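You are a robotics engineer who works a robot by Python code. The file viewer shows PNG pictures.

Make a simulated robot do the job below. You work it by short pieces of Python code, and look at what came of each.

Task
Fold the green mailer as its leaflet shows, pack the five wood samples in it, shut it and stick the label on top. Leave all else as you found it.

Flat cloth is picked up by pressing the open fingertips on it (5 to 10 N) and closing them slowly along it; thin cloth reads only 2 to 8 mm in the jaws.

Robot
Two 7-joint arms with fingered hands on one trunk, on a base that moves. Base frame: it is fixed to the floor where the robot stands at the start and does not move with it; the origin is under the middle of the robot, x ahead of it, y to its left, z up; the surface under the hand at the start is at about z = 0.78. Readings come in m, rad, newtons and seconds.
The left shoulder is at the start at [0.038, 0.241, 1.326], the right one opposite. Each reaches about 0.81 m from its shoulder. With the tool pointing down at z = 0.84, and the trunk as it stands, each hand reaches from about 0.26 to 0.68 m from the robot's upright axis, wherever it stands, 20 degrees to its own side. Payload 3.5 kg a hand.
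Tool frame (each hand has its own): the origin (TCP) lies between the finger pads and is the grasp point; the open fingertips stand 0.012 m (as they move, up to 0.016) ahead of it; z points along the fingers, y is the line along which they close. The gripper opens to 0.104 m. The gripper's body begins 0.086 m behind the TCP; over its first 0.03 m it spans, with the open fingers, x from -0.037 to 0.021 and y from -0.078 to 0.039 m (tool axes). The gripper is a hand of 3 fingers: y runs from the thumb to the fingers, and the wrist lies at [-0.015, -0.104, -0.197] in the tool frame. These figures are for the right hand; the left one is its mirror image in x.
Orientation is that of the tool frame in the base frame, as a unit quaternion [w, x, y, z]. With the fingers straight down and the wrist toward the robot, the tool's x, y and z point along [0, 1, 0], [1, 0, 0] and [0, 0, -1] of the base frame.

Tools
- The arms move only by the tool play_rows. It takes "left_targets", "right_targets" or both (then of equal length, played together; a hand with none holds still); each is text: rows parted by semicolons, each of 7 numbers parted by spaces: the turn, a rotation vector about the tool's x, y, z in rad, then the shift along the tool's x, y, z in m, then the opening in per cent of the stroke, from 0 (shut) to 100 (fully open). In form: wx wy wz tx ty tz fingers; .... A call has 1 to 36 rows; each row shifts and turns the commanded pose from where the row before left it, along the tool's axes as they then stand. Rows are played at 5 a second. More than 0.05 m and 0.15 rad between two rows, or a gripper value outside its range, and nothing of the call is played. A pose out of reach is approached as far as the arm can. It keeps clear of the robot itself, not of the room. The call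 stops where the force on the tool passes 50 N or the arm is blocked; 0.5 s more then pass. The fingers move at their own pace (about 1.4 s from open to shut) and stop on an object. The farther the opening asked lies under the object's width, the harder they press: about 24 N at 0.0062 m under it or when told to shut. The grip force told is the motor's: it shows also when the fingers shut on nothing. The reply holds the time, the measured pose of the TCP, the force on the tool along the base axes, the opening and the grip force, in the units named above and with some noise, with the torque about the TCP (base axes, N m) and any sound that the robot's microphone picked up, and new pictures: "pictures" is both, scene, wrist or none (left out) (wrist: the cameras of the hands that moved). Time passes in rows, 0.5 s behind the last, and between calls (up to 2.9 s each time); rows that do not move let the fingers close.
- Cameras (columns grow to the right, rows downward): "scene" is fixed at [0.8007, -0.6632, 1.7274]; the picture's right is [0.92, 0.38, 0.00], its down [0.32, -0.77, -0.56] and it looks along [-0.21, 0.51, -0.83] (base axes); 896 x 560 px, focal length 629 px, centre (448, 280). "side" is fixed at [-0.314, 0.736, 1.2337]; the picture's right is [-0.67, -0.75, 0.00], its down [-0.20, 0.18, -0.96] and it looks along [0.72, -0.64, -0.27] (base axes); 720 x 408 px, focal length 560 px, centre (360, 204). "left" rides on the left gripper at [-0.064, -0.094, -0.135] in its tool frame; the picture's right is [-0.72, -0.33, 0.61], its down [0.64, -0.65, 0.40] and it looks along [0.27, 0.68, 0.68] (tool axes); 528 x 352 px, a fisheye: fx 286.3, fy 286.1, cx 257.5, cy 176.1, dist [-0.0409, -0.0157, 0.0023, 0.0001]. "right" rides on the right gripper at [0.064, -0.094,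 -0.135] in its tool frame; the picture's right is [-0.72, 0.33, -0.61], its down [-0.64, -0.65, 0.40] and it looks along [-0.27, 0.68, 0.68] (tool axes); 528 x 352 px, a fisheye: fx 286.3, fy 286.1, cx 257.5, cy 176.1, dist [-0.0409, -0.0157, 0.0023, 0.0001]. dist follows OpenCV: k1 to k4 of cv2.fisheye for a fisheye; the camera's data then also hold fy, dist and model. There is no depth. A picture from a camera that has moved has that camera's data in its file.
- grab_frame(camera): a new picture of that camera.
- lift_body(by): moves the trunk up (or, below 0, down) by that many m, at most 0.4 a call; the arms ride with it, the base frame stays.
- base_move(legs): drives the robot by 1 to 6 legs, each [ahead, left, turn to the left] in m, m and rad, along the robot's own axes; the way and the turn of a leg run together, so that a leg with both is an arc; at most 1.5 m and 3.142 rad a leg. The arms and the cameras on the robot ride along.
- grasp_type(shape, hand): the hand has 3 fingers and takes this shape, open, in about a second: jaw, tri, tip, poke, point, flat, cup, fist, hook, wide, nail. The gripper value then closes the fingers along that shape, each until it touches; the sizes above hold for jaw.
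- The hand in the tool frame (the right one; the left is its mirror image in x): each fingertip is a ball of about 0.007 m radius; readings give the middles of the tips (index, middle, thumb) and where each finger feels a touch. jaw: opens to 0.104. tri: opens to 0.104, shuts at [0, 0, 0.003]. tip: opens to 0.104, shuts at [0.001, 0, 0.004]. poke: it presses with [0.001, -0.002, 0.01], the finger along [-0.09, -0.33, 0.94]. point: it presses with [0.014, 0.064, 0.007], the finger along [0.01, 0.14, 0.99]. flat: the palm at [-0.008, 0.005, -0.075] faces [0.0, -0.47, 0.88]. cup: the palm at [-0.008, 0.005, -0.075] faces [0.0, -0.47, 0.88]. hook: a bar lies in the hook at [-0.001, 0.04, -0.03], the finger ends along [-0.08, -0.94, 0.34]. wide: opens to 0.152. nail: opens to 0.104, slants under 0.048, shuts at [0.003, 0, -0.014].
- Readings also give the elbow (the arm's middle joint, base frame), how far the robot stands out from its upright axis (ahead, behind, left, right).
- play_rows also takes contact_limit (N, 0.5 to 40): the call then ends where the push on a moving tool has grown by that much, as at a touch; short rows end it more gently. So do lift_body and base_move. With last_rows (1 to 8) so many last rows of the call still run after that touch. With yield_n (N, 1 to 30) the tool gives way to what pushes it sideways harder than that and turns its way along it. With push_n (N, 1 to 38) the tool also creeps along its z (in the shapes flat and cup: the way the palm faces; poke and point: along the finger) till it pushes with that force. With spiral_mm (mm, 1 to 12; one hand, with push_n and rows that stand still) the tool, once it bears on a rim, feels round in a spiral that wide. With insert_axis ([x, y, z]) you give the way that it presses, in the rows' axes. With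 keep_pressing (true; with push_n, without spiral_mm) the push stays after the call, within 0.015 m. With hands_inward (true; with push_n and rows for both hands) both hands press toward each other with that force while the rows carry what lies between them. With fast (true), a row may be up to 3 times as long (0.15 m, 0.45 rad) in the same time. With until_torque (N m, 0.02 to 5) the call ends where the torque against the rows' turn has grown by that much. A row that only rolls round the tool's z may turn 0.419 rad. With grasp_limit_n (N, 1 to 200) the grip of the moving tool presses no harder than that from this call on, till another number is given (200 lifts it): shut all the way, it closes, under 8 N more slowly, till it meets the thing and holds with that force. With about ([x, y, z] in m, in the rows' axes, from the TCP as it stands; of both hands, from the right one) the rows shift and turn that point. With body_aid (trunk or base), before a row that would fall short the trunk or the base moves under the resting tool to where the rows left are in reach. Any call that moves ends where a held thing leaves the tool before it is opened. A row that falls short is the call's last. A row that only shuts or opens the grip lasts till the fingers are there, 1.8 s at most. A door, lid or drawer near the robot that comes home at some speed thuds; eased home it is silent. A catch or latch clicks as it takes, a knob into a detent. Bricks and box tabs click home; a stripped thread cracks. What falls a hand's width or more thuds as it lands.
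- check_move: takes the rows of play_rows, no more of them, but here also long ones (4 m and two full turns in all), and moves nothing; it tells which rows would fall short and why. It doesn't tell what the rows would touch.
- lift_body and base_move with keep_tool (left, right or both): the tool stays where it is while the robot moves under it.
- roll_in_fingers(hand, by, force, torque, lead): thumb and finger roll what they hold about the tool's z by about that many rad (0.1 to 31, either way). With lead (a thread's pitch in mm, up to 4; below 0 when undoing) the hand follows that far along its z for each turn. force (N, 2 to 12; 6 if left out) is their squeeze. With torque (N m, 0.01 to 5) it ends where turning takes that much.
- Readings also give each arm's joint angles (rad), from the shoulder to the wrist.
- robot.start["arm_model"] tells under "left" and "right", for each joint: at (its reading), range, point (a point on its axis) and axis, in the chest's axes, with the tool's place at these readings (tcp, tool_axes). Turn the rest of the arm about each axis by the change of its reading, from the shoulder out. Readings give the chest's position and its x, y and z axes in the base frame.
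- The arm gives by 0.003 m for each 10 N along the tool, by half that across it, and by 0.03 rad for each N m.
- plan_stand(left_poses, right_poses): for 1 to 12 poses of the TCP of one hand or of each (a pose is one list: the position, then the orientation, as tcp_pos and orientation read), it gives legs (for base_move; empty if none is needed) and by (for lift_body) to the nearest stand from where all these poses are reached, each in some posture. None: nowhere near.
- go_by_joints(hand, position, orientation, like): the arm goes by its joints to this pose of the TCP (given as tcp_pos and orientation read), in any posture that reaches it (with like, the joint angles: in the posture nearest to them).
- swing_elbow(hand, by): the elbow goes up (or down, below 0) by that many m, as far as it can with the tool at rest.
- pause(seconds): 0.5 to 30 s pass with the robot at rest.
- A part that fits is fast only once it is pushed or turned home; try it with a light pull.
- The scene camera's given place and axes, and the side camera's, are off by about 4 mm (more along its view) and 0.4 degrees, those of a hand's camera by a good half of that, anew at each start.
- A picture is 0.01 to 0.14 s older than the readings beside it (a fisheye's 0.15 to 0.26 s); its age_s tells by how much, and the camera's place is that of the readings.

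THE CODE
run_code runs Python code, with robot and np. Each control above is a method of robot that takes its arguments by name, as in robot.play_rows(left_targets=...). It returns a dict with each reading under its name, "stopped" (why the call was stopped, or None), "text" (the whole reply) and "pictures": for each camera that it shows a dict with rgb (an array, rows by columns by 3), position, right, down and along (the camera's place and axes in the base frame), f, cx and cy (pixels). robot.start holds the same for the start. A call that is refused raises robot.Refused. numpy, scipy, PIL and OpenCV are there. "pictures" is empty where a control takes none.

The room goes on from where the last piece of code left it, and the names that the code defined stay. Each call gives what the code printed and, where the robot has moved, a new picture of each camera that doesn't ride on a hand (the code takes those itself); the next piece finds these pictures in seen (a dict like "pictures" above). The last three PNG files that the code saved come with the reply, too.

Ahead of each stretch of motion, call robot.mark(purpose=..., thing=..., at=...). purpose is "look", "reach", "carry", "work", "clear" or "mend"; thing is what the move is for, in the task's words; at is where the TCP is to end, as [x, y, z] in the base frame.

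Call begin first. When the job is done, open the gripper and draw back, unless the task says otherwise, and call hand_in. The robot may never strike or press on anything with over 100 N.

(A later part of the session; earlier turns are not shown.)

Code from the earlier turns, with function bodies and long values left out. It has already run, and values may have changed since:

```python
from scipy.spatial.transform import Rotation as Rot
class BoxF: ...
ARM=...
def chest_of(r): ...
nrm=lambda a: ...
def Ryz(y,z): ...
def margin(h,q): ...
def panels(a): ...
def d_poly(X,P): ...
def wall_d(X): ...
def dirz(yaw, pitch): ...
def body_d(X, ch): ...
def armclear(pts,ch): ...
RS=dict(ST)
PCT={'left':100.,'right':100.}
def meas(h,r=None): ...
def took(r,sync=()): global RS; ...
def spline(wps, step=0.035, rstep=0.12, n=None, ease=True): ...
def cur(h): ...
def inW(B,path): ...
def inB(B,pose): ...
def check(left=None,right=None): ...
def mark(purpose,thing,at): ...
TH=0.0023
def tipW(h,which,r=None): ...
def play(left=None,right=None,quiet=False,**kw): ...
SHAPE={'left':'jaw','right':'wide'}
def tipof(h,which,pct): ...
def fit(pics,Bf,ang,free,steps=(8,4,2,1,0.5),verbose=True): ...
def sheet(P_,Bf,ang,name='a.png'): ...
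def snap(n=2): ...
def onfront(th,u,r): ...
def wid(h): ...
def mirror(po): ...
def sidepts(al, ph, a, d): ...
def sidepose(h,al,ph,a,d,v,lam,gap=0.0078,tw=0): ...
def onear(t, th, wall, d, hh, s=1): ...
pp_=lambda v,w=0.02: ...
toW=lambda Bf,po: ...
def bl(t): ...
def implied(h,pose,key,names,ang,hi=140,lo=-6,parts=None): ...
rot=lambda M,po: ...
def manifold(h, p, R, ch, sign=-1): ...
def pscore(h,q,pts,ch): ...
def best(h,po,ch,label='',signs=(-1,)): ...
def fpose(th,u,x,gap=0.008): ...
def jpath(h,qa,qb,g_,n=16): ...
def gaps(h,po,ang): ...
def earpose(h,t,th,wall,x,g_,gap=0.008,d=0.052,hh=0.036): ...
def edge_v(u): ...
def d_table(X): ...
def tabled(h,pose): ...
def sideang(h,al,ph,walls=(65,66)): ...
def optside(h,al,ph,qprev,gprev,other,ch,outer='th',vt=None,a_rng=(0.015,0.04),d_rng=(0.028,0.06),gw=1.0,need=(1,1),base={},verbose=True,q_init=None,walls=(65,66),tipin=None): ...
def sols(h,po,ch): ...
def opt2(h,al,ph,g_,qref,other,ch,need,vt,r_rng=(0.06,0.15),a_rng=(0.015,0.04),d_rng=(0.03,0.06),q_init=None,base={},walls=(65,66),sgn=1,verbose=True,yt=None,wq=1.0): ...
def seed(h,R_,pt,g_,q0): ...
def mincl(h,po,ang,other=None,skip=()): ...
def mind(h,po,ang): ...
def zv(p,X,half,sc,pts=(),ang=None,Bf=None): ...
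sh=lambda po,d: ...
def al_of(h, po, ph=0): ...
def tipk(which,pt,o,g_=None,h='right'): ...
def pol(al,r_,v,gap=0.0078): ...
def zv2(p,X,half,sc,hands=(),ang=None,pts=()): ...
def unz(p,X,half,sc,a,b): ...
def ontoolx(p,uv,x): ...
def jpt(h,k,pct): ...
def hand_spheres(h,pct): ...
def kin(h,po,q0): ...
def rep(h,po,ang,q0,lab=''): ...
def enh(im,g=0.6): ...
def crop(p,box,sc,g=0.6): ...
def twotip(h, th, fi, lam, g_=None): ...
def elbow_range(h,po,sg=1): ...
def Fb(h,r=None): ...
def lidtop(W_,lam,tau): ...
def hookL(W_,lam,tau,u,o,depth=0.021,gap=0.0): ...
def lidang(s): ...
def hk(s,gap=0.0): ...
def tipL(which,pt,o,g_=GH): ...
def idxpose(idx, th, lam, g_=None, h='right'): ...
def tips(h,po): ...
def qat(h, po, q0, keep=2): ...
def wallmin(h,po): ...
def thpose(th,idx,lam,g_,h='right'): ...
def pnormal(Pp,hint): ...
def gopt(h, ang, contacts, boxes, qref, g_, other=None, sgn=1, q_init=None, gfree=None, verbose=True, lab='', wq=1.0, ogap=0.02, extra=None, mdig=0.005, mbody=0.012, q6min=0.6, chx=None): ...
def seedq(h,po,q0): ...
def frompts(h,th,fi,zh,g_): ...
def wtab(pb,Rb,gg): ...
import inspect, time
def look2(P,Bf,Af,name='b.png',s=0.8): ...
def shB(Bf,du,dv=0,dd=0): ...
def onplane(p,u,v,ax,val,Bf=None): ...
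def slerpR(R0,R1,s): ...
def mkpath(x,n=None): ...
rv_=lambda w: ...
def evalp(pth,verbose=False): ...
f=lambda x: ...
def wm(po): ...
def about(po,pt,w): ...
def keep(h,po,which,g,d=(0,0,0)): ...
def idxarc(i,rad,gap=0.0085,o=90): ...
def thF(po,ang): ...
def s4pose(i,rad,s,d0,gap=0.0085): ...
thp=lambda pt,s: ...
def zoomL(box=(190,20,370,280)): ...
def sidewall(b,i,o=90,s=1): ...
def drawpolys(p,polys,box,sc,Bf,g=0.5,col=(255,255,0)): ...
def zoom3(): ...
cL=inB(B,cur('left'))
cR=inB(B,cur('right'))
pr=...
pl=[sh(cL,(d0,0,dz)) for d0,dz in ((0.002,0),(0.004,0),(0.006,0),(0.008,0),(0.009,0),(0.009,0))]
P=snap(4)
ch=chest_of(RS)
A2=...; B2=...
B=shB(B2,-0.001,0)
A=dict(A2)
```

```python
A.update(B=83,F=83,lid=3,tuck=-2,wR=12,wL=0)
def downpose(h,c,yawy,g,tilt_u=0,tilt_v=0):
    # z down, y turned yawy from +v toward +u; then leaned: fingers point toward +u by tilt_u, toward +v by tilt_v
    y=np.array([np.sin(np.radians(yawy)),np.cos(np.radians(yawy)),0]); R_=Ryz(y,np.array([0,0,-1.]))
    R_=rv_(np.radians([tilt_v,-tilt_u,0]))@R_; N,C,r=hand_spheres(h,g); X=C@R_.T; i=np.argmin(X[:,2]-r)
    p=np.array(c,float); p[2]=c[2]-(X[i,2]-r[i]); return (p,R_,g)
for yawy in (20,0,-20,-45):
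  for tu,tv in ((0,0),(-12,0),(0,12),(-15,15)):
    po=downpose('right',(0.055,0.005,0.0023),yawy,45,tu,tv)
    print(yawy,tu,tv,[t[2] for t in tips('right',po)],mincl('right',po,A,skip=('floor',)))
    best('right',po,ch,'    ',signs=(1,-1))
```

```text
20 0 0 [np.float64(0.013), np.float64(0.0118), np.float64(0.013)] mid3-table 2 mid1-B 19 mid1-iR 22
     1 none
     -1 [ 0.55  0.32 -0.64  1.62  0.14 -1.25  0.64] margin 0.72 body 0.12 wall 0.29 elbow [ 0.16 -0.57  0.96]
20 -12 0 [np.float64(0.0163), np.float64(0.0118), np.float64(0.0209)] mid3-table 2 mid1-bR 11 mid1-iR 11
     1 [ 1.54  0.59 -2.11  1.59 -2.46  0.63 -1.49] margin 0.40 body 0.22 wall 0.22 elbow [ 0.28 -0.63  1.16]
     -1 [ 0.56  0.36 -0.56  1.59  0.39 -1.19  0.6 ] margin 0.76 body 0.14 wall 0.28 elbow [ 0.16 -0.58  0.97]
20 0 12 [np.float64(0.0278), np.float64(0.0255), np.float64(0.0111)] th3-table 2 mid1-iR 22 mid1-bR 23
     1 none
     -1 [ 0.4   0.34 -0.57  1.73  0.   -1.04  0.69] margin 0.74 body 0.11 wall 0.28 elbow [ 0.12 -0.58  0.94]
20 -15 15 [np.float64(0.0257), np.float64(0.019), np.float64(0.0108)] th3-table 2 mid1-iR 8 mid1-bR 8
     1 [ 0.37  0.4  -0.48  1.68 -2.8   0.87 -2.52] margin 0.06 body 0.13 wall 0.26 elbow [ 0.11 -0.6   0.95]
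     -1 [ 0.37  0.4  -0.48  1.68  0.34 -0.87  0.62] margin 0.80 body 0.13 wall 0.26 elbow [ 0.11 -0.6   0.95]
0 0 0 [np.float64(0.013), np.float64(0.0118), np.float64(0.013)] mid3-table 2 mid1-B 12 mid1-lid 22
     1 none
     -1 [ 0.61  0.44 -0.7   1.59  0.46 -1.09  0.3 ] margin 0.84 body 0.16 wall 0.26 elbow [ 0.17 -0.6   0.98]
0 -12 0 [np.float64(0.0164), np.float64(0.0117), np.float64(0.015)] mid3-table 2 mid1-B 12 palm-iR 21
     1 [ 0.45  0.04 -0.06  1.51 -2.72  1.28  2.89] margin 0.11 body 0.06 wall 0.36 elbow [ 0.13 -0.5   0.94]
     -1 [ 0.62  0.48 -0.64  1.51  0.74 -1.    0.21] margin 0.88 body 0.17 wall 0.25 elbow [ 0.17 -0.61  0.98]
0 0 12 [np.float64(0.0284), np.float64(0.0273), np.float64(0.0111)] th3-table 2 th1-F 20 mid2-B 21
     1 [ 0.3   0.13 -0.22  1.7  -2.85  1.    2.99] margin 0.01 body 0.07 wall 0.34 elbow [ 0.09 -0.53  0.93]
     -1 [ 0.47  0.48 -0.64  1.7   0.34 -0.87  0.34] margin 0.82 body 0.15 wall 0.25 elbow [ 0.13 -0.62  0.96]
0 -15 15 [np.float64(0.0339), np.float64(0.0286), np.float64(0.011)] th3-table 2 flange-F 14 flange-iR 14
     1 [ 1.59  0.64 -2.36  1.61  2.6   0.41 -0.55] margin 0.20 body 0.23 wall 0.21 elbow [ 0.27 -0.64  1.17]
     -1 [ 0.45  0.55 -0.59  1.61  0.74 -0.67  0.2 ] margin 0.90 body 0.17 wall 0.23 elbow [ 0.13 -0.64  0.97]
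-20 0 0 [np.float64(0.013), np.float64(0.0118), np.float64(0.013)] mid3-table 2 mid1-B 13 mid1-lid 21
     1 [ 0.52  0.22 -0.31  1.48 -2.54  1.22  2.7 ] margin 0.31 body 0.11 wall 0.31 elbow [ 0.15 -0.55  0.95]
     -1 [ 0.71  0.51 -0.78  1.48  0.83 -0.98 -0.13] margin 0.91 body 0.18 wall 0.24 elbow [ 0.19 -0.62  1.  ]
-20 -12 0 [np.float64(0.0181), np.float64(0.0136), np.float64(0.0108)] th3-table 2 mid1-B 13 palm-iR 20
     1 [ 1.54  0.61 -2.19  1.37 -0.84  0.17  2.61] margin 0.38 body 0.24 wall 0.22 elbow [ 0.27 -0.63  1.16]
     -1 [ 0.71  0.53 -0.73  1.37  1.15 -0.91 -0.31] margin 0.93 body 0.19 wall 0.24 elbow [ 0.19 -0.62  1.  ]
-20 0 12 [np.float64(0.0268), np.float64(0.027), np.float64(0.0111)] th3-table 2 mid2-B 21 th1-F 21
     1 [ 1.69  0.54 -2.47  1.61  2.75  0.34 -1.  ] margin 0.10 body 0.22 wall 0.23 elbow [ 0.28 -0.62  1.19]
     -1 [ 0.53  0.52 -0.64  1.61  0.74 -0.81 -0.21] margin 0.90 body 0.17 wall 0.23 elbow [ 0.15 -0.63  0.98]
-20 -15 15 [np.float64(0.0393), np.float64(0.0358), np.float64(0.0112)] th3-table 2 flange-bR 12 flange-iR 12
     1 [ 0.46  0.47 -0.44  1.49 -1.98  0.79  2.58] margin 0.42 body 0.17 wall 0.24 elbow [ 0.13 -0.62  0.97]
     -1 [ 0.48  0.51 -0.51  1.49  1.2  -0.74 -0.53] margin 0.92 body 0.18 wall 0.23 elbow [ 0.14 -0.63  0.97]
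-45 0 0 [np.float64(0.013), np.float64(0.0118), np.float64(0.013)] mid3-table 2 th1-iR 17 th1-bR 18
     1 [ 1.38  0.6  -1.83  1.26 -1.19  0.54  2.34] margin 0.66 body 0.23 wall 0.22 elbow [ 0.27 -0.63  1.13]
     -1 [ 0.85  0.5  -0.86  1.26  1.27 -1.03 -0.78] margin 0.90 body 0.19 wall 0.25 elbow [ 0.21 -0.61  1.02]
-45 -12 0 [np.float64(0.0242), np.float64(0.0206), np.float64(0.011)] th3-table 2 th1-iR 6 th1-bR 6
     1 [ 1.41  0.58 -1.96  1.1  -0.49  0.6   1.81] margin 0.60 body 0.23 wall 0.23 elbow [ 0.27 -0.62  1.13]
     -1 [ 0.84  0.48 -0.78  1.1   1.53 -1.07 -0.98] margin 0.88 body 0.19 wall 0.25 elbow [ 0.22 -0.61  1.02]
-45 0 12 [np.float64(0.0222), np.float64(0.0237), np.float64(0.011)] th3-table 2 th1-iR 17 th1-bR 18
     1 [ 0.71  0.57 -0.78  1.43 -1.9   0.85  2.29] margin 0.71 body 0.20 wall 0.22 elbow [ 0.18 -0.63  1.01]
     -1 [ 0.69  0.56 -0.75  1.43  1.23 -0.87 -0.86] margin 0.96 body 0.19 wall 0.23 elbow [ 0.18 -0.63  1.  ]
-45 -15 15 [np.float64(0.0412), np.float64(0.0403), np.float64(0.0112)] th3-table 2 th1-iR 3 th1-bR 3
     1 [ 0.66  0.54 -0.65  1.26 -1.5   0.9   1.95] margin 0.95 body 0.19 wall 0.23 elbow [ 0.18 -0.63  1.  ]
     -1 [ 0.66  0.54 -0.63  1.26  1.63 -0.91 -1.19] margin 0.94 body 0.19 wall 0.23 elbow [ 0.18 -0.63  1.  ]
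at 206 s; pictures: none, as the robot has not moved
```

```python
HR=downpose('right',(0.060,0.0,0.0023),-52,30)
print(tips('right',HR),mincl('right',HR,A,skip=('floor',))); m=manifold('right',*toW(B,HR)[:2],ch,1)
for q,pts in m[::2]: print(q.round(2),'wall %.2f margin %.2f'%(wall_d(pts[3]),margin('right',q).min()))
SHAPE['left']='wide'
def earpt(t,th,rho,wall=86,hh=0.040,gap=0.0092):
    a=np.radians(th); w=np.radians(wall)
    u=-0.1205-rho*np.cos(a)-gap*np.sin(a); n=rho*np.sin(a)-gap*np.cos(a)   # n: inward from the wall's plane
    return np.array([u,t*(0.079+hh*np.cos(w)-n*np.sin(w)),0.001+hh*np.sin(w)+n*np.cos(w)])
def gfor(h,d):
    gs=np.linspace(0,100,101); return float(np.interp(d,[np.linalg.norm(tipof(h,'fing',g)-tipof(h,'th',g)) for g in gs],gs))
def two(h,th,fi,zh):
    th=np.array(th,float); fi=np.array(fi,float); g=gfor(h,np.linalg.norm(fi-th)); a=tipof(h,'fing',g)-tipof(h,'th',g)
    R_=Rot.align_vectors([nrm(fi-th),nrm(np.array(zh,float))],[nrm(a),[0,0,1.]],weights=[1000,1])[0].as_matrix()
    return (th-R_@tipof(h,'th',g),R_,g)
for pitch in (30,42,52):
    zh=dirz(90,pitch); q=np.array(RS['left_joint angles'])
    E=[two('left',(-0.178,-0.104,0.045),(-0.222,0.056,0.045),zh),two('left',earpt(-1,0,0.056),(-0.218,0.071,0.042),zh),two('left',earpt(-1,32,0.056),(-0.212,0.100,0.04),zh),
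       two('left',earpt(-1,36,0.056),(-0.180,0.104,0.04),zh),two('left',earpt(-1,40,0.056),earpt(1,30,0.056),zh),two('left',earpt(-1,62,0.056),earpt(1,62,0.056),zh),
       two('left',earpt(-1,90,0.049),earpt(1,90,0.049),zh),two('left',earpt(-1,130,0.056),earpt(1,130,0.056),zh)]
    for po,(ef,eb) in zip(E,[(0,0),(0,0),(32,0),(36,0),(40,30),(62,62),(90,90),(130,130)]):
        q,e,pts=kin('left',po,q)
        print(pitch,po[0].round(3),round(po[2]),q.round(2),'e %.3f body %.2f elb z %.2f'%(e,armclear(pts,ch),pts[3][2]),mincl('left',po,dict(A,eFL=ef,eBL=eb,F=86,B=86),HR))
SHAPE['left']='jaw'
```

```text
[array([0.0331, 0.0132, 0.0126]), array([0.0433, 0.027 , 0.0118]), array([ 0.0848, -0.0188,  0.0127])] mid3-table 2 th1-iR 11 th1-bR 11
[ 1.53  0.54 -2.13  1.2  -0.66  0.51  1.9 ] wall 0.24 margin 0.43
[ 1.43  0.58 -1.92  1.2  -0.93  0.59  2.05] wall 0.23 margin 0.64
[ 1.3   0.61 -1.68  1.2  -1.18  0.69  2.14] wall 0.22 margin 0.86
[ 1.15  0.6  -1.41  1.2  -1.4   0.82  2.2 ] wall 0.22 margin 0.80
[ 1.01  0.56 -1.13  1.2  -1.6   0.95  2.21] wall 0.23 margin 0.79
[ 0.87  0.49 -0.85  1.2  -1.79  1.1   2.19] wall 0.25 margin 0.81
[ 0.77  0.38 -0.58  1.2  -1.99  1.25  2.14] wall 0.27 margin 0.76
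[ 0.7   0.24 -0.33  1.2  -2.19  1.39  2.05] wall 0.31 margin 0.62
[ 0.67  0.09 -0.08  1.2  -2.41  1.51  1.94] wall 0.34 margin 0.45
[ 0.67 -0.06  0.16  1.2  -2.64  1.61  1.81] wall 0.38 margin 0.22
[ 0.71 -0.19  0.37  1.2  -2.85  1.66  1.67] wall 0.42 margin 0.01
[ 1.61  0.48 -2.31  1.2  -0.37  0.46  1.72] wall 0.25 margin 0.26
[ 1.68  0.42 -2.46  1.2  -0.07  0.44  1.53] wall 0.26 margin 0.10
[ 1.71  0.38 -2.56  1.2   0.12  0.44  1.4 ] wall 0.27 margin 0.01
30 [-0.189 -0.02   0.039] 100 [ 0.13  0.55 -0.95  1.98 -0.74 -0.85  2.46] e 0.000 body 0.03 elb z 0.95 th2-eFL -5 idx3-eBL 25 mid3-iL 28
30 [-0.186 -0.007  0.035] 100 [ 0.16  0.55 -0.95  1.93 -0.73 -0.8   2.47] e 0.000 body 0.05 elb z 0.95 th3-eFL -9 idx3-eBL 12 mid3-iL 25
30 [-0.181  0.023  0.035] 100 [ 0.3   0.59 -1.01  1.87 -0.62 -0.79  2.51] e 0.000 body 0.08 elb z 0.96 th2-eFL -8 idx3-eBL 13 mid3-table 25
30 [-0.165  0.025  0.036] 97 [ 0.36  0.62 -0.99  1.81 -0.48 -0.56  2.39] e 0.000 body 0.10 elb z 0.97 th2-eFL -8 idx2-eBL 1 mid3-table 25
30 [-0.173  0.005  0.045] 67 [ 0.31  0.66 -0.99  1.9  -0.51 -0.59  2.39] e 0.000 body 0.09 elb z 0.97 idx3-eBL -2 th3-eFL 1 mid3-oL 25
30 [-0.157  0.001  0.047] 39 [ 0.35  0.64 -1.02  1.88 -0.49 -0.57  2.36] e 0.000 body 0.09 elb z 0.97 idx3-eBL -3 th3-eFL 1 mid3-oL 27
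30 [-0.132  0.001  0.047] 33 [ 0.39  0.56 -1.05  1.83 -0.47 -0.6   2.33] e 0.000 body 0.09 elb z 0.96 idx3-eBL -5 th3-eFL 0 mid3-oL 27
30 [-0.094  0.001  0.047] 34 [ 0.49  0.47 -1.15  1.74 -0.49 -0.65  2.38] e 0.000 body 0.08 elb z 0.96 idx3-eBL -3 th3-eFL -0 mid1-B 20
42 [-0.19  -0.021  0.037] 100 [ 0.6   0.65 -1.43  2.05 -0.45 -1.25  2.52] e 0.000 body 0.04 elb z 0.99 th2-eFL -6 idx3-eBL 24 mid3-iL 28
42 [-0.187 -0.008  0.033] 100 [ 0.55  0.65 -1.35  2.   -0.45 -1.17  2.47] e 0.000 body 0.05 elb z 0.98 th3-eFL -9 idx3-eBL 11 mid3-iL 25
42 [-0.183  0.023  0.033] 100 [ 0.62  0.65 -1.32  1.94 -0.35 -1.08  2.45] e 0.000 body 0.09 elb z 0.99 th2-eFL -10 idx2-eBL 11 mid3-table 26
42 [-0.166  0.025  0.034] 97 [ 0.75  0.7  -1.44  1.89 -0.28 -0.87  2.45] e 0.000 body 0.11 elb z 1.02 th2-eFL -10 idx2-eBL 1 mid3-table 25
42 [-0.173  0.005  0.045] 67 [ 0.73  0.73 -1.45  1.98 -0.3  -0.92  2.44] e 0.000 body 0.10 elb z 1.02 idx2-eBL -3 th3-eFL 1 mid3-oL 25
42 [-0.156  0.001  0.047] 39 [ 0.76  0.7  -1.46  1.96 -0.29 -0.9   2.41] e 0.000 body 0.10 elb z 1.02 idx3-eBL -4 th3-eFL 1 mid3-oL 27
42 [-0.131  0.001  0.048] 33 [ 0.78  0.62 -1.46  1.91 -0.27 -0.92  2.39] e 0.000 body 0.10 elb z 1.01 idx3-eBL -5 th3-eFL 1 mid3-oL 28
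42 [-0.093  0.001  0.048] 34 [ 0.81  0.5  -1.46  1.81 -0.24 -0.95  2.37] e 0.000 body 0.10 elb z 1.00 idx3-eBL -3 th3-eFL 0 mid1-B 20
52 [-0.192 -0.021  0.035] 100 [ 0.85  0.61 -1.64  2.07 -0.2  -1.44  2.51] e 0.000 body 0.05 elb z 1.02 th2-eFL -7 idx3-eBL 24 mid3-iL 29
52 [-0.189 -0.008  0.031] 100 [ 0.87  0.61 -1.64  2.03 -0.2  -1.38  2.5 ] e 0.000 body 0.06 elb z 1.02 th3-eFL -9 idx3-eBL 11 mid3-iL 26
52 [-0.184  0.023  0.031] 100 [ 0.92  0.63 -1.61  1.96 -0.11 -1.27  2.48] e 0.000 body 0.10 elb z 1.03 th2-eFL -10 idx2-eBL 9 mid3-table 26
52 [-0.168  0.025  0.033] 97 [ 1.04  0.65 -1.72  1.91 -0.07 -1.05  2.45] e 0.000 body 0.12 elb z 1.06 th2-eFL -9 idx2-eBL 1 mid3-table 26
52 [-0.172  0.005  0.046] 67 [ 1.04  0.68 -1.73  2.01 -0.09 -1.12  2.44] e 0.000 body 0.10 elb z 1.06 idx2-eBL -5 th3-eFL 1 mid3-oL 26
52 [-0.156  0.001  0.048] 39 [ 1.06  0.64 -1.73  1.99 -0.08 -1.1   2.42] e 0.000 body 0.10 elb z 1.06 idx3-eBL -5 th3-eFL 1 mid3-oL 28
52 [-0.131  0.001  0.048] 33 [ 1.06  0.56 -1.72  1.93 -0.05 -1.12  2.41] e 0.000 body 0.10 elb z 1.05 idx3-eBL -5 th3-eFL 1 mid3-oL 28
52 [-0.093  0.001  0.048] 34 [ 1.08  0.44 -1.71  1.82 -0.01 -1.13  2.39] e 0.000 body 0.11 elb z 1.05 idx2-eBL -5 th3-eFL 1 mid1-B 19
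at 206 s; pictures: none, as the robot has not moved
```

```python
SHAPE['left']='wide'
def simears(path,ang,h='left',verbose=True,other=None):
    th={'eFL':0.,'eBL':0.}; mx={'eFL':0.,'eBL':0.}; q=np.array(RS[h+'_joint angles'])
    for po in path:
        N,C,r=hand_spheres(h,po[2]); X=po[0]+C@po[1].T; info=[]
        for k in th:
            dd=lambda t:d_poly(X,panels(dict(ang,**{k:t}))[k])-r-TH/2
            t=th[k]
            if dd(t).min()<0:
                while dd(t).min()<0 and t<150: t+=2
            else:
                while t>0.5*mx[k]+1 and dd(t-2).min()>=0: t-=2
            th[k]=t; mx[k]=max(mx[k],t); d=dd(t); i=d.argmin()
            hv=np.array([-0.1205,0.082*(1 if k=='eBL' else -1)]); info.append('%s %3.0f %s %3.0f r%.0f'%(k,t,N[i],d[i]*1e3,np.linalg.norm(X[i,:2]-hv)*1e3))
        q,e,pts=kin(h,po,q)
        if verbose: print(po[0].round(3),round(po[2]),' | '.join(info),'|',mincl(h,po,dict(ang,**th),other,skip=('eFL','eBL')),'| body %.2f q7 %.2f e %.3f'%(armclear(pts,ch),q[6],e))
zh=dirz(90,40)
E=[two('left',(-0.262,-0.050,0.050),(-0.222,0.112,0.045),zh),
   two('left',(-0.222,-0.058,0.040),(-0.176,0.103,0.036),zh),
   two('left',(-0.220,-0.112,0.038),(-0.168,0.047,0.036),zh),
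   two('left',(-0.180,-0.116,0.038),(-0.166,0.050,0.036),zh),
   two('left',(-0.168,-0.066,0.040),(-0.164,0.052,0.038),zh),
   two('left',(-0.158,-0.034,0.042),(-0.159,0.034,0.040),zh),
   two('left',(-0.130,-0.031,0.042),(-0.134,0.031,0.040),zh),
   two('left',(-0.091,-0.031,0.042),(-0.096,0.031,0.040),zh)]
Ae=dict(A,F=85,B=85)
pe=spline(E,step=0.016,rstep=0.1,ease=False); print(len(pe))
simears([E[0]]+pe,Ae,other=HR)
SHAPE['left']='jaw'
```

```text
18
[-0.232  0.028  0.04 ] 100 eFL   0 th3  65 r142 | eBL   0 idx3  26 r101 | mid3-table 31 th3-iL 41 mid3-bL 46 | body 0.18 q7 2.29 e 0.000
[-0.212  0.027  0.035] 100 eFL   0 th3  48 r123 | eBL   0 idx3  14 r87 | mid3-table 26 th3-iL 36 mid3-oL 37 | body 0.17 q7 2.27 e 0.000
[-0.196  0.023  0.032] 100 eFL   0 th3  34 r108 | eBL   0 idx2   5 r78 | mid3-table 23 mid3-oL 32 th3-iL 32 | body 0.17 q7 2.26 e 0.000
[-0.189  0.019  0.03 ] 100 eFL   0 th3  26 r101 | eBL   2 idx2   1 r73 | mid3-table 22 mid3-oL 28 th3-iL 31 | body 0.17 q7 2.50 e 0.000
[-0.187  0.004  0.03 ] 100 eFL   0 th3  18 r98 | eBL  14 idx2   0 r70 | mid3-oL 20 mid3-table 21 mid3-bL 29 | body 0.16 q7 2.49 e 0.000
[-0.186 -0.017  0.029] 100 eFL   0 th2  15 r101 | eBL  32 idx3   0 r51 | mid3-oL 19 mid3-table 21 mid3-bL 28 | body 0.14 q7 2.48 e 0.000
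[-0.185 -0.033  0.029] 100 eFL   0 th2  15 r100 | eBL  48 idx3   1 r54 | mid3-oL 19 mid3-table 21 mid3-bL 30 | body 0.12 q7 2.47 e 0.000
[-0.181 -0.036  0.029] 100 eFL   0 th2  12 r95 | eBL  50 idx3   1 r55 | mid3-oL 19 mid3-table 22 mid3-bL 30 | body 0.11 q7 2.49 e 0.000
[-0.169 -0.035  0.029] 100 eFL   2 th2   1 r83 | eBL  52 idx3   1 r50 | mid3-oL 19 mid3-table 22 mid3-bL 33 | body 0.09 q7 2.45 e 0.000
[-0.162 -0.034  0.029] 99 eFL  12 th1   2 r83 | eBL  50 idx3   1 r53 | mid3-oL 19 mid3-table 21 mid3-bL 32 | body 0.08 q7 2.48 e 0.000
[-0.164 -0.023  0.034] 86 eFL  16 th2   2 r76 | eBL  50 idx3   1 r52 | mid3-oL 19 mid3-table 22 mid3-bL 33 | body 0.09 q7 2.48 e 0.000
[-0.167 -0.009  0.041] 72 eFL  26 th2   0 r69 | eBL  48 idx3   1 r49 | mid3-oL 21 mid3-table 24 mid3-bL 35 | body 0.10 q7 2.47 e 0.000
[-0.166 -0.003  0.043] 59 eFL  40 th3   1 r53 | eBL  52 idx3   0 r52 | mid3-oL 22 mid3-table 24 mid3-bL 36 | body 0.10 q7 2.41 e 0.000
[-0.164 -0.     0.044] 45 eFL  52 th3   0 r57 | eBL  58 idx3   0 r55 | mid3-oL 23 mid3-table 25 mid3-bL 37 | body 0.10 q7 2.48 e 0.000
[-0.159  0.001  0.044] 34 eFL  62 th3   0 r60 | eBL  66 idx3   1 r55 | mid3-oL 23 mid3-table 26 mid3-bL 40 | body 0.10 q7 2.41 e 0.000
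[-0.142  0.001  0.044] 32 eFL  80 th3   1 r51 | eBL  82 idx3   0 r51 | mid3-oL 23 mid3-table 26 mid3-floor 30 | body 0.09 q7 2.41 e 0.000
[-0.126  0.001  0.044] 31 eFL 100 th3   2 r49 | eBL 100 idx3   0 r50 | mid3-oL 23 mid3-floor 24 mid3-table 26 | body 0.09 q7 2.40 e 0.000
[-0.111  0.001  0.044] 31 eFL 116 th3   1 r52 | eBL 116 idx3   0 r53 | mid3-floor 23 mid3-oL 25 mid3-table 26 | body 0.09 q7 2.39 e 0.000
[-0.095  0.001  0.044] 31 eFL 130 th3   1 r59 | eBL 130 idx3   1 r60 | mid3-floor 23 mid1-B 25 mid3-table 26 | body 0.09 q7 2.39 e 0.000
at 206 s; pictures: none, as the robot has not moved
```

```python
SHAPE['left']='wide'
E=[two('left',(-0.272,-0.050,0.055),(-0.232,0.112,0.050),zh),
   two('left',(-0.222,-0.058,0.040),(-0.176,0.103,0.036),zh),
   two('left',(-0.222,-0.097,0.038),(-0.168,0.058,0.036),zh),
   two('left',(-0.205,-0.110,0.038),(-0.160,0.036,0.038),zh),
   two('left',(-0.182,-0.098,0.038),(-0.160,0.034,0.038),zh),
   two('left',(-0.169,-0.062,0.040),(-0.159,0.034,0.039),zh),
   two('left',(-0.156,-0.034,0.042),(-0.157,0.033,0.040),zh),
   two('left',(-0.130,-0.031,0.042),(-0.134,0.031,0.040),zh),
   two('left',(-0.091,-0.031,0.042),(-0.096,0.031,0.040),zh)]
pe=spline(E,step=0.016,rstep=0.1,ease=False); print(len(pe))
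simears([E[0]]+pe,Ae,other=HR)
SHAPE['left']='jaw'
cL=inB(B,cur('left')); cR=inB(B,cur('right')); mL=inB(B,meas('left')); mR=inB(B,meas('right'))
print('L',cL[0],tips('left',cL),'R',cR[0],mR[0],tips('right',cR))
WL=[cL,(cL[0]+[-0.018,-0.004,0.016],cL[1],84),(np.array([0.045,-0.060,0.115]),slerpR(cL[1],E[0][1],0.1),84),(np.array([-0.11,-0.035,0.135]),slerpR(cL[1],E[0][1],0.55),90),
    (np.array([-0.225,0.005,0.095]),slerpR(cL[1],E[0][1],0.9),100),(E[0][0],E[0][1],100)]
HRh=sh(HR,(0,0,0.02))
WR=[cR,(cR[0]+[0.012,0.008,0.028],cR[1],76),(cR[0]+[0.062,0.0,0.055],slerpR(cR[1],HR[1],0.12),66),(np.array([0.19,-0.015,0.135]),slerpR(cR[1],HR[1],0.45),45),
    (np.array([0.115,-0.015,0.125]),slerpR(cR[1],HR[1],0.85),30),(np.array([0.062,-0.003,0.085]),HR[1],30),HRh]
pr=spline(WR,step=0.035,rstep=0.13); pl=spline(WL,step=0.035,rstep=0.13,n=len(pr)-2); print(len(pl),len(pr))
qr=np.array(RS['right_joint angles']); ql=np.array(RS['left_joint angles'])
for i,po in enumerate(pr):
    lo=pl[min(i,len(pl)-1)]; qr,e,pts=kin('right',po,qr); ql,e2,pts2=kin('left',lo,ql)
    print(i,'R',po[0].round(3),mincl('right',po,dict(A,wR=15),lo),'q4 %.2f q6 %.2f wall %.2f'%(qr[3],qr[5],wall_d(pts[3])),'| L',mincl('left',lo,A),'body %.2f q7 %.2f'%(armclear(pts2,ch),ql[6]))
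```

```text
16
[-0.242  0.028  0.045] 100 eFL   0 th3  74 r152 | eBL   0 idx3  32 r107 | mid3-table 36 th3-iL 46 mid3-bL 53 | body 0.18 q7 2.29 e 0.000
[-0.22   0.027  0.039] 100 eFL   0 th3  55 r131 | eBL   0 idx3  18 r92 | mid3-table 30 th3-iL 40 mid3-oL 41 | body 0.18 q7 2.27 e 0.000
[-0.203  0.025  0.034] 100 eFL   0 th3  40 r114 | eBL   0 idx2   9 r82 | mid3-table 25 mid3-oL 34 th3-iL 35 | body 0.17 q7 2.26 e 0.000
[-0.192  0.021  0.031] 100 eFL   0 th3  29 r104 | eBL   0 idx2   2 r73 | mid3-table 22 mid3-oL 30 th3-iL 31 | body 0.17 q7 2.25 e 0.000
[-0.188  0.015  0.03 ] 100 eFL   0 th3  24 r100 | eBL   6 idx2   1 r71 | mid3-table 21 mid3-oL 25 th3-iL 30 | body 0.17 q7 2.49 e 0.000
[-0.187 -0.002  0.029] 100 eFL   0 th3  18 r102 | eBL  20 idx2   1 r69 | mid3-oL 19 mid3-table 21 mid3-bL 29 | body 0.15 q7 2.48 e 0.000
[-0.186 -0.02   0.029] 99 eFL   0 th2  16 r101 | eBL  40 idx3   2 r50 | mid3-oL 19 mid3-table 22 mid3-bL 31 | body 0.14 q7 2.46 e 0.000
[-0.178 -0.036  0.032] 94 eFL   0 th2   9 r93 | eBL  60 idx3   2 r55 | mid3-oL 20 mid3-table 23 mid3-bL 36 | body 0.12 q7 2.46 e 0.000
[-0.171 -0.037  0.035] 86 eFL   2 th2   2 r84 | eBL  64 idx3   0 r58 | mid3-oL 21 mid3-table 23 mid3-bL 38 | body 0.10 q7 2.48 e 0.000
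[-0.168 -0.03   0.038] 76 eFL  10 th2   1 r79 | eBL  66 idx3   2 r58 | mid3-oL 21 mid3-table 23 th3-bL 38 | body 0.09 q7 2.44 e 0.000
[-0.166 -0.02   0.041] 62 eFL  20 th2   0 r71 | eBL  66 idx3   1 r57 | mid3-oL 21 mid3-table 23 th3-bL 39 | body 0.10 q7 2.45 e 0.000
[-0.164 -0.008  0.043] 48 eFL  42 th3   0 r54 | eBL  64 idx3   1 r56 | mid3-oL 23 mid3-table 25 mid3-bL 39 | body 0.10 q7 2.46 e 0.000
[-0.158  0.     0.044] 34 eFL  62 th3   1 r60 | eBL  68 idx3   2 r55 | mid3-oL 23 mid3-table 26 mid3-floor 40 | body 0.10 q7 2.48 e 0.000
[-0.144  0.001  0.044] 32 eFL  78 th3   1 r54 | eBL  82 idx3   1 r51 | mid3-oL 23 mid3-table 26 mid3-floor 31 | body 0.09 q7 2.48 e 0.000
[-0.127  0.001  0.044] 31 eFL  98 th3   1 r49 | eBL 100 idx3   1 r50 | mid3-oL 23 mid3-floor 24 mid3-table 26 | body 0.09 q7 2.47 e 0.000
[-0.111  0.001  0.044] 31 eFL 116 th3   1 r52 | eBL 116 idx3   0 r53 | mid3-floor 23 mid3-oL 24 mid3-table 26 | body 0.09 q7 2.46 e 0.000
[-0.095  0.001  0.044] 31 eFL 130 th3   1 r59 | eBL 130 idx3   1 r60 | mid3-floor 23 mid1-B 25 mid3-table 26 | body 0.09 q7 2.46 e 0.000
L [ 0.098  -0.06    0.0361] [array([ 0.1119, -0.0164,  0.019 ]), array([ 0.0995, -0.0187,  0.007 ]), array([ 0.0919, -0.1063,  0.0535])] R [0.1185 0.0429 0.077 ] [0.1172 0.0456 0.0866] [array([0.1366, 0.1012, 0.0966]), array([0.1444, 0.1029, 0.0813]), array([ 0.0992, -0.0175,  0.064 ])]
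16 18
0 R [0.125 0.049 0.096] idx1-wR -11 th3-iR 3 th3-bR 3 q4 1.02 q6 0.62 wall 0.20 | L th2-F 8 mid3-floor 9 idx3-iR 11 body 0.10 q7 2.05
1 R [0.137 0.051 0.111] idx1-wR -8 th3-bR 11 th3-iR 11 q4 1.01 q6 0.64 wall 0.19 | L th3-F 16 idx3-iR 22 idx3-eFR 24 body 0.12 q7 2.08
2 R [0.161 0.048 0.124] idx2-wR 4 th3-bR 28 th3-oR 28 q4 0.92 q6 0.77 wall 0.19 | L th3-F 30 idx3-iR 32 idx3-bR 33 body 0.12 q7 2.11
3 R [0.18  0.043 0.132] idx3-wR 11 th3-bR 49 th3-oR 49 q4 0.82 q6 0.92 wall 0.20 | L idx3-iR 46 idx3-bR 46 th3-F 48 body 0.13 q7 2.12
4 R [0.184 0.033 0.133] idx3-wR 1 th3-bR 57 th3-oR 57 q4 0.81 q6 1.02 wall 0.21 | L th3-F 53 idx3-bR 67 idx3-iR 67 body 0.13 q7 2.15
5 R [0.187 0.016 0.134] idx3-wR 6 th3-bR 64 th3-oR 64 q4 0.87 q6 1.19 wall 0.22 | L th3-F 57 mid1-lid 64 mid1-B 78 body 0.13 q7 2.17
6 R [ 0.189 -0.003  0.135] mid2-wR 22 th3-bR 71 th3-oR 71 q4 0.94 q6 1.35 wall 0.23 | L th3-F 59 mid1-lid 59 palm-wL 71 body 0.13 q7 2.19
7 R [ 0.19  -0.014  0.135] mid2-wR 33 idx3-bR 76 idx3-oR 76 q4 0.98 q6 1.40 wall 0.22 | L mid1-lid 53 mid1-wL 55 th3-F 60 body 0.12 q7 2.19
8 R [ 0.186 -0.015  0.135] mid2-wR 33 idx3-bR 70 idx3-oR 70 q4 1.00 q6 1.43 wall 0.22 | L mid1-wL 46 mid1-lid 49 th3-F 58 body 0.12 q7 2.18
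9 R [ 0.173 -0.015  0.133] mid1-wR 31 idx3-bR 59 idx3-oR 59 q4 1.07 q6 1.45 wall 0.22 | L mid1-wL 37 mid2-lid 54 th3-eFL 58 body 0.12 q7 2.17
10 R [ 0.154 -0.015  0.131] mid1-wR 39 mid3-bR 46 mid3-oR 46 q4 1.16 q6 1.45 wall 0.22 | L mid1-wL 34 mid3-eBL 51 th3-eFL 52 body 0.12 q7 2.22
11 R [ 0.134 -0.015  0.128] mid3-bR 39 mid3-iR 39 mid3-oR 39 q4 1.26 q6 1.45 wall 0.23 | L mid3-eBL 41 idx3-wL 42 th3-eFL 53 body 0.14 q7 2.30
12 R [ 0.114 -0.015  0.125] th3-bR 33 th3-oR 33 th3-iR 35 q4 1.34 q6 1.46 wall 0.23 | L mid3-eBL 30 idx3-wL 47 th3-eFL 55 body 0.15 q7 2.39
13 R [ 0.089 -0.011  0.113] th3-iR 20 th3-bR 20 th3-oR 22 q4 1.39 q6 1.44 wall 0.24 | L mid3-eBL 23 idx3-wL 55 th3-eFL 58 body 0.16 q7 2.49
14 R [ 0.067 -0.005  0.096] th3-iR 20 th3-bR 20 th3-eFR 24 q4 1.40 q6 1.41 wall 0.26 | L idx3-eBL 17 mid3-iL 42 mid3-table 45 body 0.17 q7 2.47
15 R [ 0.061 -0.002  0.078] th3-bR 20 th3-iR 20 th3-eFR 23 q4 1.37 q6 1.39 wall 0.26 | L idx3-eBL 16 mid3-iL 25 mid3-table 25 body 0.18 q7 2.45
16 R [ 0.06  -0.001  0.058] th2-bR 17 th2-iR 17 th2-eFR 19 q4 1.32 q6 1.35 wall 0.27 | L idx3-eBL 16 mid3-iL 25 mid3-table 25 body 0.18 q7 2.45
17 R [0.06  0.    0.036] th1-iR 14 th1-bR 14 th1-eFR 17 q4 1.26 q6 1.30 wall 0.27 | L idx3-eBL 16 mid3-iL 25 mid3-table 25 body 0.18 q7 2.45
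at 206 s; pictures: none, as the robot has not moved
```

```python
WR=[cR,(cR[0]+[0.018,0.010,0.026],cR[1],76),(cR[0]+[0.074,0.002,0.044],slerpR(cR[1],HR[1],0.12),68),(np.array([0.198,-0.012,0.124]),slerpR(cR[1],HR[1],0.42),45),
    (np.array([0.118,-0.015,0.120]),slerpR(cR[1],HR[1],0.85),30),(np.array([0.061,-0.003,0.082]),HR[1],30),HRh]
pr=spline(WR,step=0.035,rstep=0.13); pl=spline(WL,step=0.035,rstep=0.13,n=len(pr)-2); print(len(pl),len(pr))
qr=np.array(RS['right_joint angles'])
for i,po in enumerate(pr):
    lo=pl[min(i,len(pl)-1)]; qr,e,pts=kin('right',po,qr)
    print(i,'R',po[0].round(3),mincl('right',po,dict(A,wR=14),lo),'q4 %.2f q6 %.2f wall %.2f'%(qr[3],qr[5],wall_d(pts[3])))
check(left=inW(B,pl),right=inW(B,pr))
```

```text
16 18
0 R [0.128 0.051 0.095] idx1-wR -9 th3-iR -0 th3-bR -0 q4 0.99 q6 0.64 wall 0.20
1 R [0.143 0.053 0.106] idx1-wR -3 th3-bR 7 th3-oR 7 q4 0.95 q6 0.68 wall 0.20
2 R [0.169 0.05  0.115] idx2-wR 13 th3-bR 28 th3-oR 28 q4 0.81 q6 0.86 wall 0.21
3 R [0.192 0.046 0.121] idx3-wR 22 th3-bR 52 th3-oR 52 q4 0.65 q6 1.01 wall 0.22
4 R [0.195 0.036 0.122] idx3-wR 13 th3-bR 60 th3-oR 60 q4 0.65 q6 1.11 wall 0.22
5 R [0.196 0.018 0.123] idx3-wR 11 th3-bR 68 th3-oR 68 q4 0.74 q6 1.22 wall 0.22
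6 R [ 0.198 -0.002  0.124] mid2-wR 29 th3-bR 74 th3-oR 74 q4 0.84 q6 1.33 wall 0.22
7 R [ 0.198 -0.012  0.124] mid2-wR 36 idx3-bR 73 idx3-oR 73 q4 0.88 q6 1.41 wall 0.22
8 R [ 0.192 -0.013  0.124] mid2-wR 34 idx3-bR 65 idx3-oR 65 q4 0.92 q6 1.44 wall 0.22
9 R [ 0.178 -0.014  0.123] mid1-wR 31 idx3-bR 52 idx3-oR 52 q4 1.01 q6 1.45 wall 0.23
10 R [ 0.159 -0.015  0.123] mid1-wR 38 mid3-bR 40 mid3-oR 40 q4 1.12 q6 1.45 wall 0.23
11 R [ 0.138 -0.015  0.121] mid3-bR 32 mid3-oR 32 mid3-iR 33 q4 1.23 q6 1.46 wall 0.23
12 R [ 0.118 -0.015  0.12 ] th3-bR 30 th3-oR 30 mid3-iR 32 q4 1.31 q6 1.46 wall 0.24
13 R [ 0.093 -0.011  0.111] th3-iR 18 th3-bR 18 th3-oR 19 q4 1.37 q6 1.45 wall 0.24
14 R [ 0.068 -0.006  0.095] th3-iR 19 th3-bR 19 th3-eFR 23 q4 1.39 q6 1.42 wall 0.26
15 R [ 0.061 -0.002  0.078] th3-bR 21 th3-iR 21 th3-eFR 24 q4 1.37 q6 1.40 wall 0.26
16 R [ 0.06  -0.001  0.058] th2-bR 17 th2-iR 17 th2-eFR 19 q4 1.32 q6 1.36 wall 0.27
17 R [0.06  0.    0.036] th1-iR 14 th1-bR 14 th1-eFR 17 q4 1.26 q6 1.31 wall 0.27
every row is in reach
left fingertips at the last pose, as now bent (base frame): [[0.405, -0.083, 0.824], [0.402, -0.075, 0.814], [0.306, -0.103, 0.823]]
right fingertips at the last pose, as now bent (base frame): [[0.475, -0.306, 0.817], [0.492, -0.309, 0.816], [0.46, -0.44, 0.82]]
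at 206 s; pictures: scene, side
```

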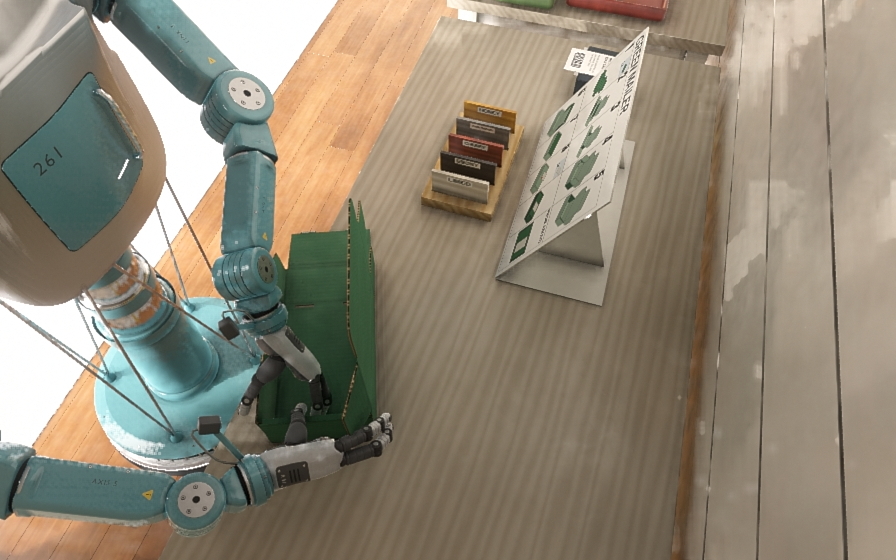

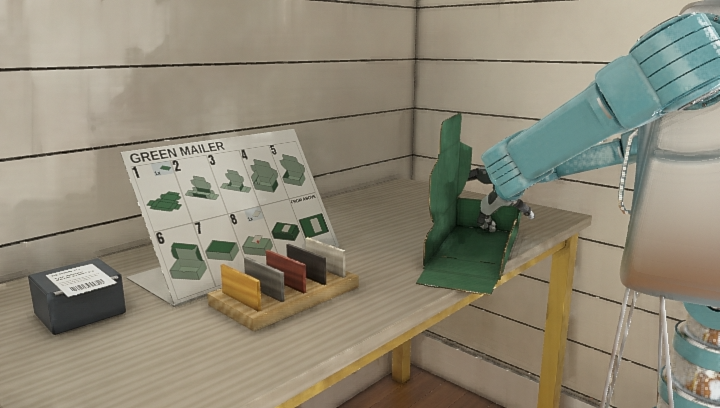

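```python
WR=[cR,(cR[0]+[0.004,0.005,0.017],cR[1],76),(cR[0]+[0.022,0.010,0.030],cR[1],76),(cR[0]+[0.074,0.002,0.044],slerpR(cR[1],HR[1],0.12),68),(np.array([0.198,-0.012,0.124]),slerpR(cR[1],HR[1],0.42),45),
    (np.array([0.118,-0.015,0.120]),slerpR(cR[1],HR[1],0.85),30),(np.array([0.064,-0.005,0.098]),HR[1],30)]
WL2=WL[:4]+[(np.array([-0.225,0.005,0.105]),slerpR(cL[1],E[0][1],0.9),100),(E[0][0]+[-0.015,0,0.02],E[0][1],100)]
pr=spline(WR,step=0.035,rstep=0.13); pl=spline(WL2,step=0.035,rstep=0.13,n=len(pr)); print(len(pl),len(pr))
mark('reach','left ears of the mailer',B.W(pl[-1][0]))
r=play(left=inW(B,pl),right=inW(B,pr))
r=took(robot.grasp_type(shape='wide',hand='left')); SHAPE['left']='wide'; PCT['left']=100.0
print(r['left_fingertips'],r['left_grip_width'])
P=snap(4); ch=chest_of(RS)
B2,A2=fit(list(P.values()),B,A,['x','y','yaw','B','F','lid','tuck','wR','wL','eFL','eBL'],steps=(4,2,1,0.5))
sheet(P,B2,A2)
```

```text
16 16
t 210.2 stopped: None
  left p [ 0.3475 -0.0761  0.8465] dcmd mm [-1.6 -0.5  2.1] drot [ 0.002 -0.001  0.005] F [-0.5, -0.3, -0.3] T [0.0, -0.03, -0.03] w 0.0994 0.0
     q [0.719, 1.079, -1.318, 1.972, -0.017, -0.321, 2.15] elbow [0.0319, 0.2308, 1.079] wall 1.10
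  right p [ 0.4667 -0.3764  0.877 ] dcmd mm [ 0.5 -0.4 -0.7] drot [ 0.001 -0.006  0.   ] F [0.3, -0.5, 0.2] T [0.04, 0.01, 0.01] w 0.0448 0.0
     q [1.288, 0.724, -1.414, 1.426, -1.421, 0.901, 2.381] elbow [0.2486, -0.6586, 1.1265] wall 0.19
[[-0.0054, 0.0819, -0.0142], [0.0114, 0.0809, -0.0124], [-0.0009, -0.0826, -0.0125]] 0.1508
fit [ 0.4362 -0.3296] 30.7 shift mm 9.0 -10.5 {'B': 89, 'wR': 5.0, 'F': 86.5, 'eFR': 92, 'eBR': 91, 'oR': 90, 'iR': 180, 'lid': 1.0, 'tuck': 0.5, 'wL': -1, 'eBL': 0.5, 'eFL': 0} cost 3833
at 211 s; pictures: scene, side, a.png
```

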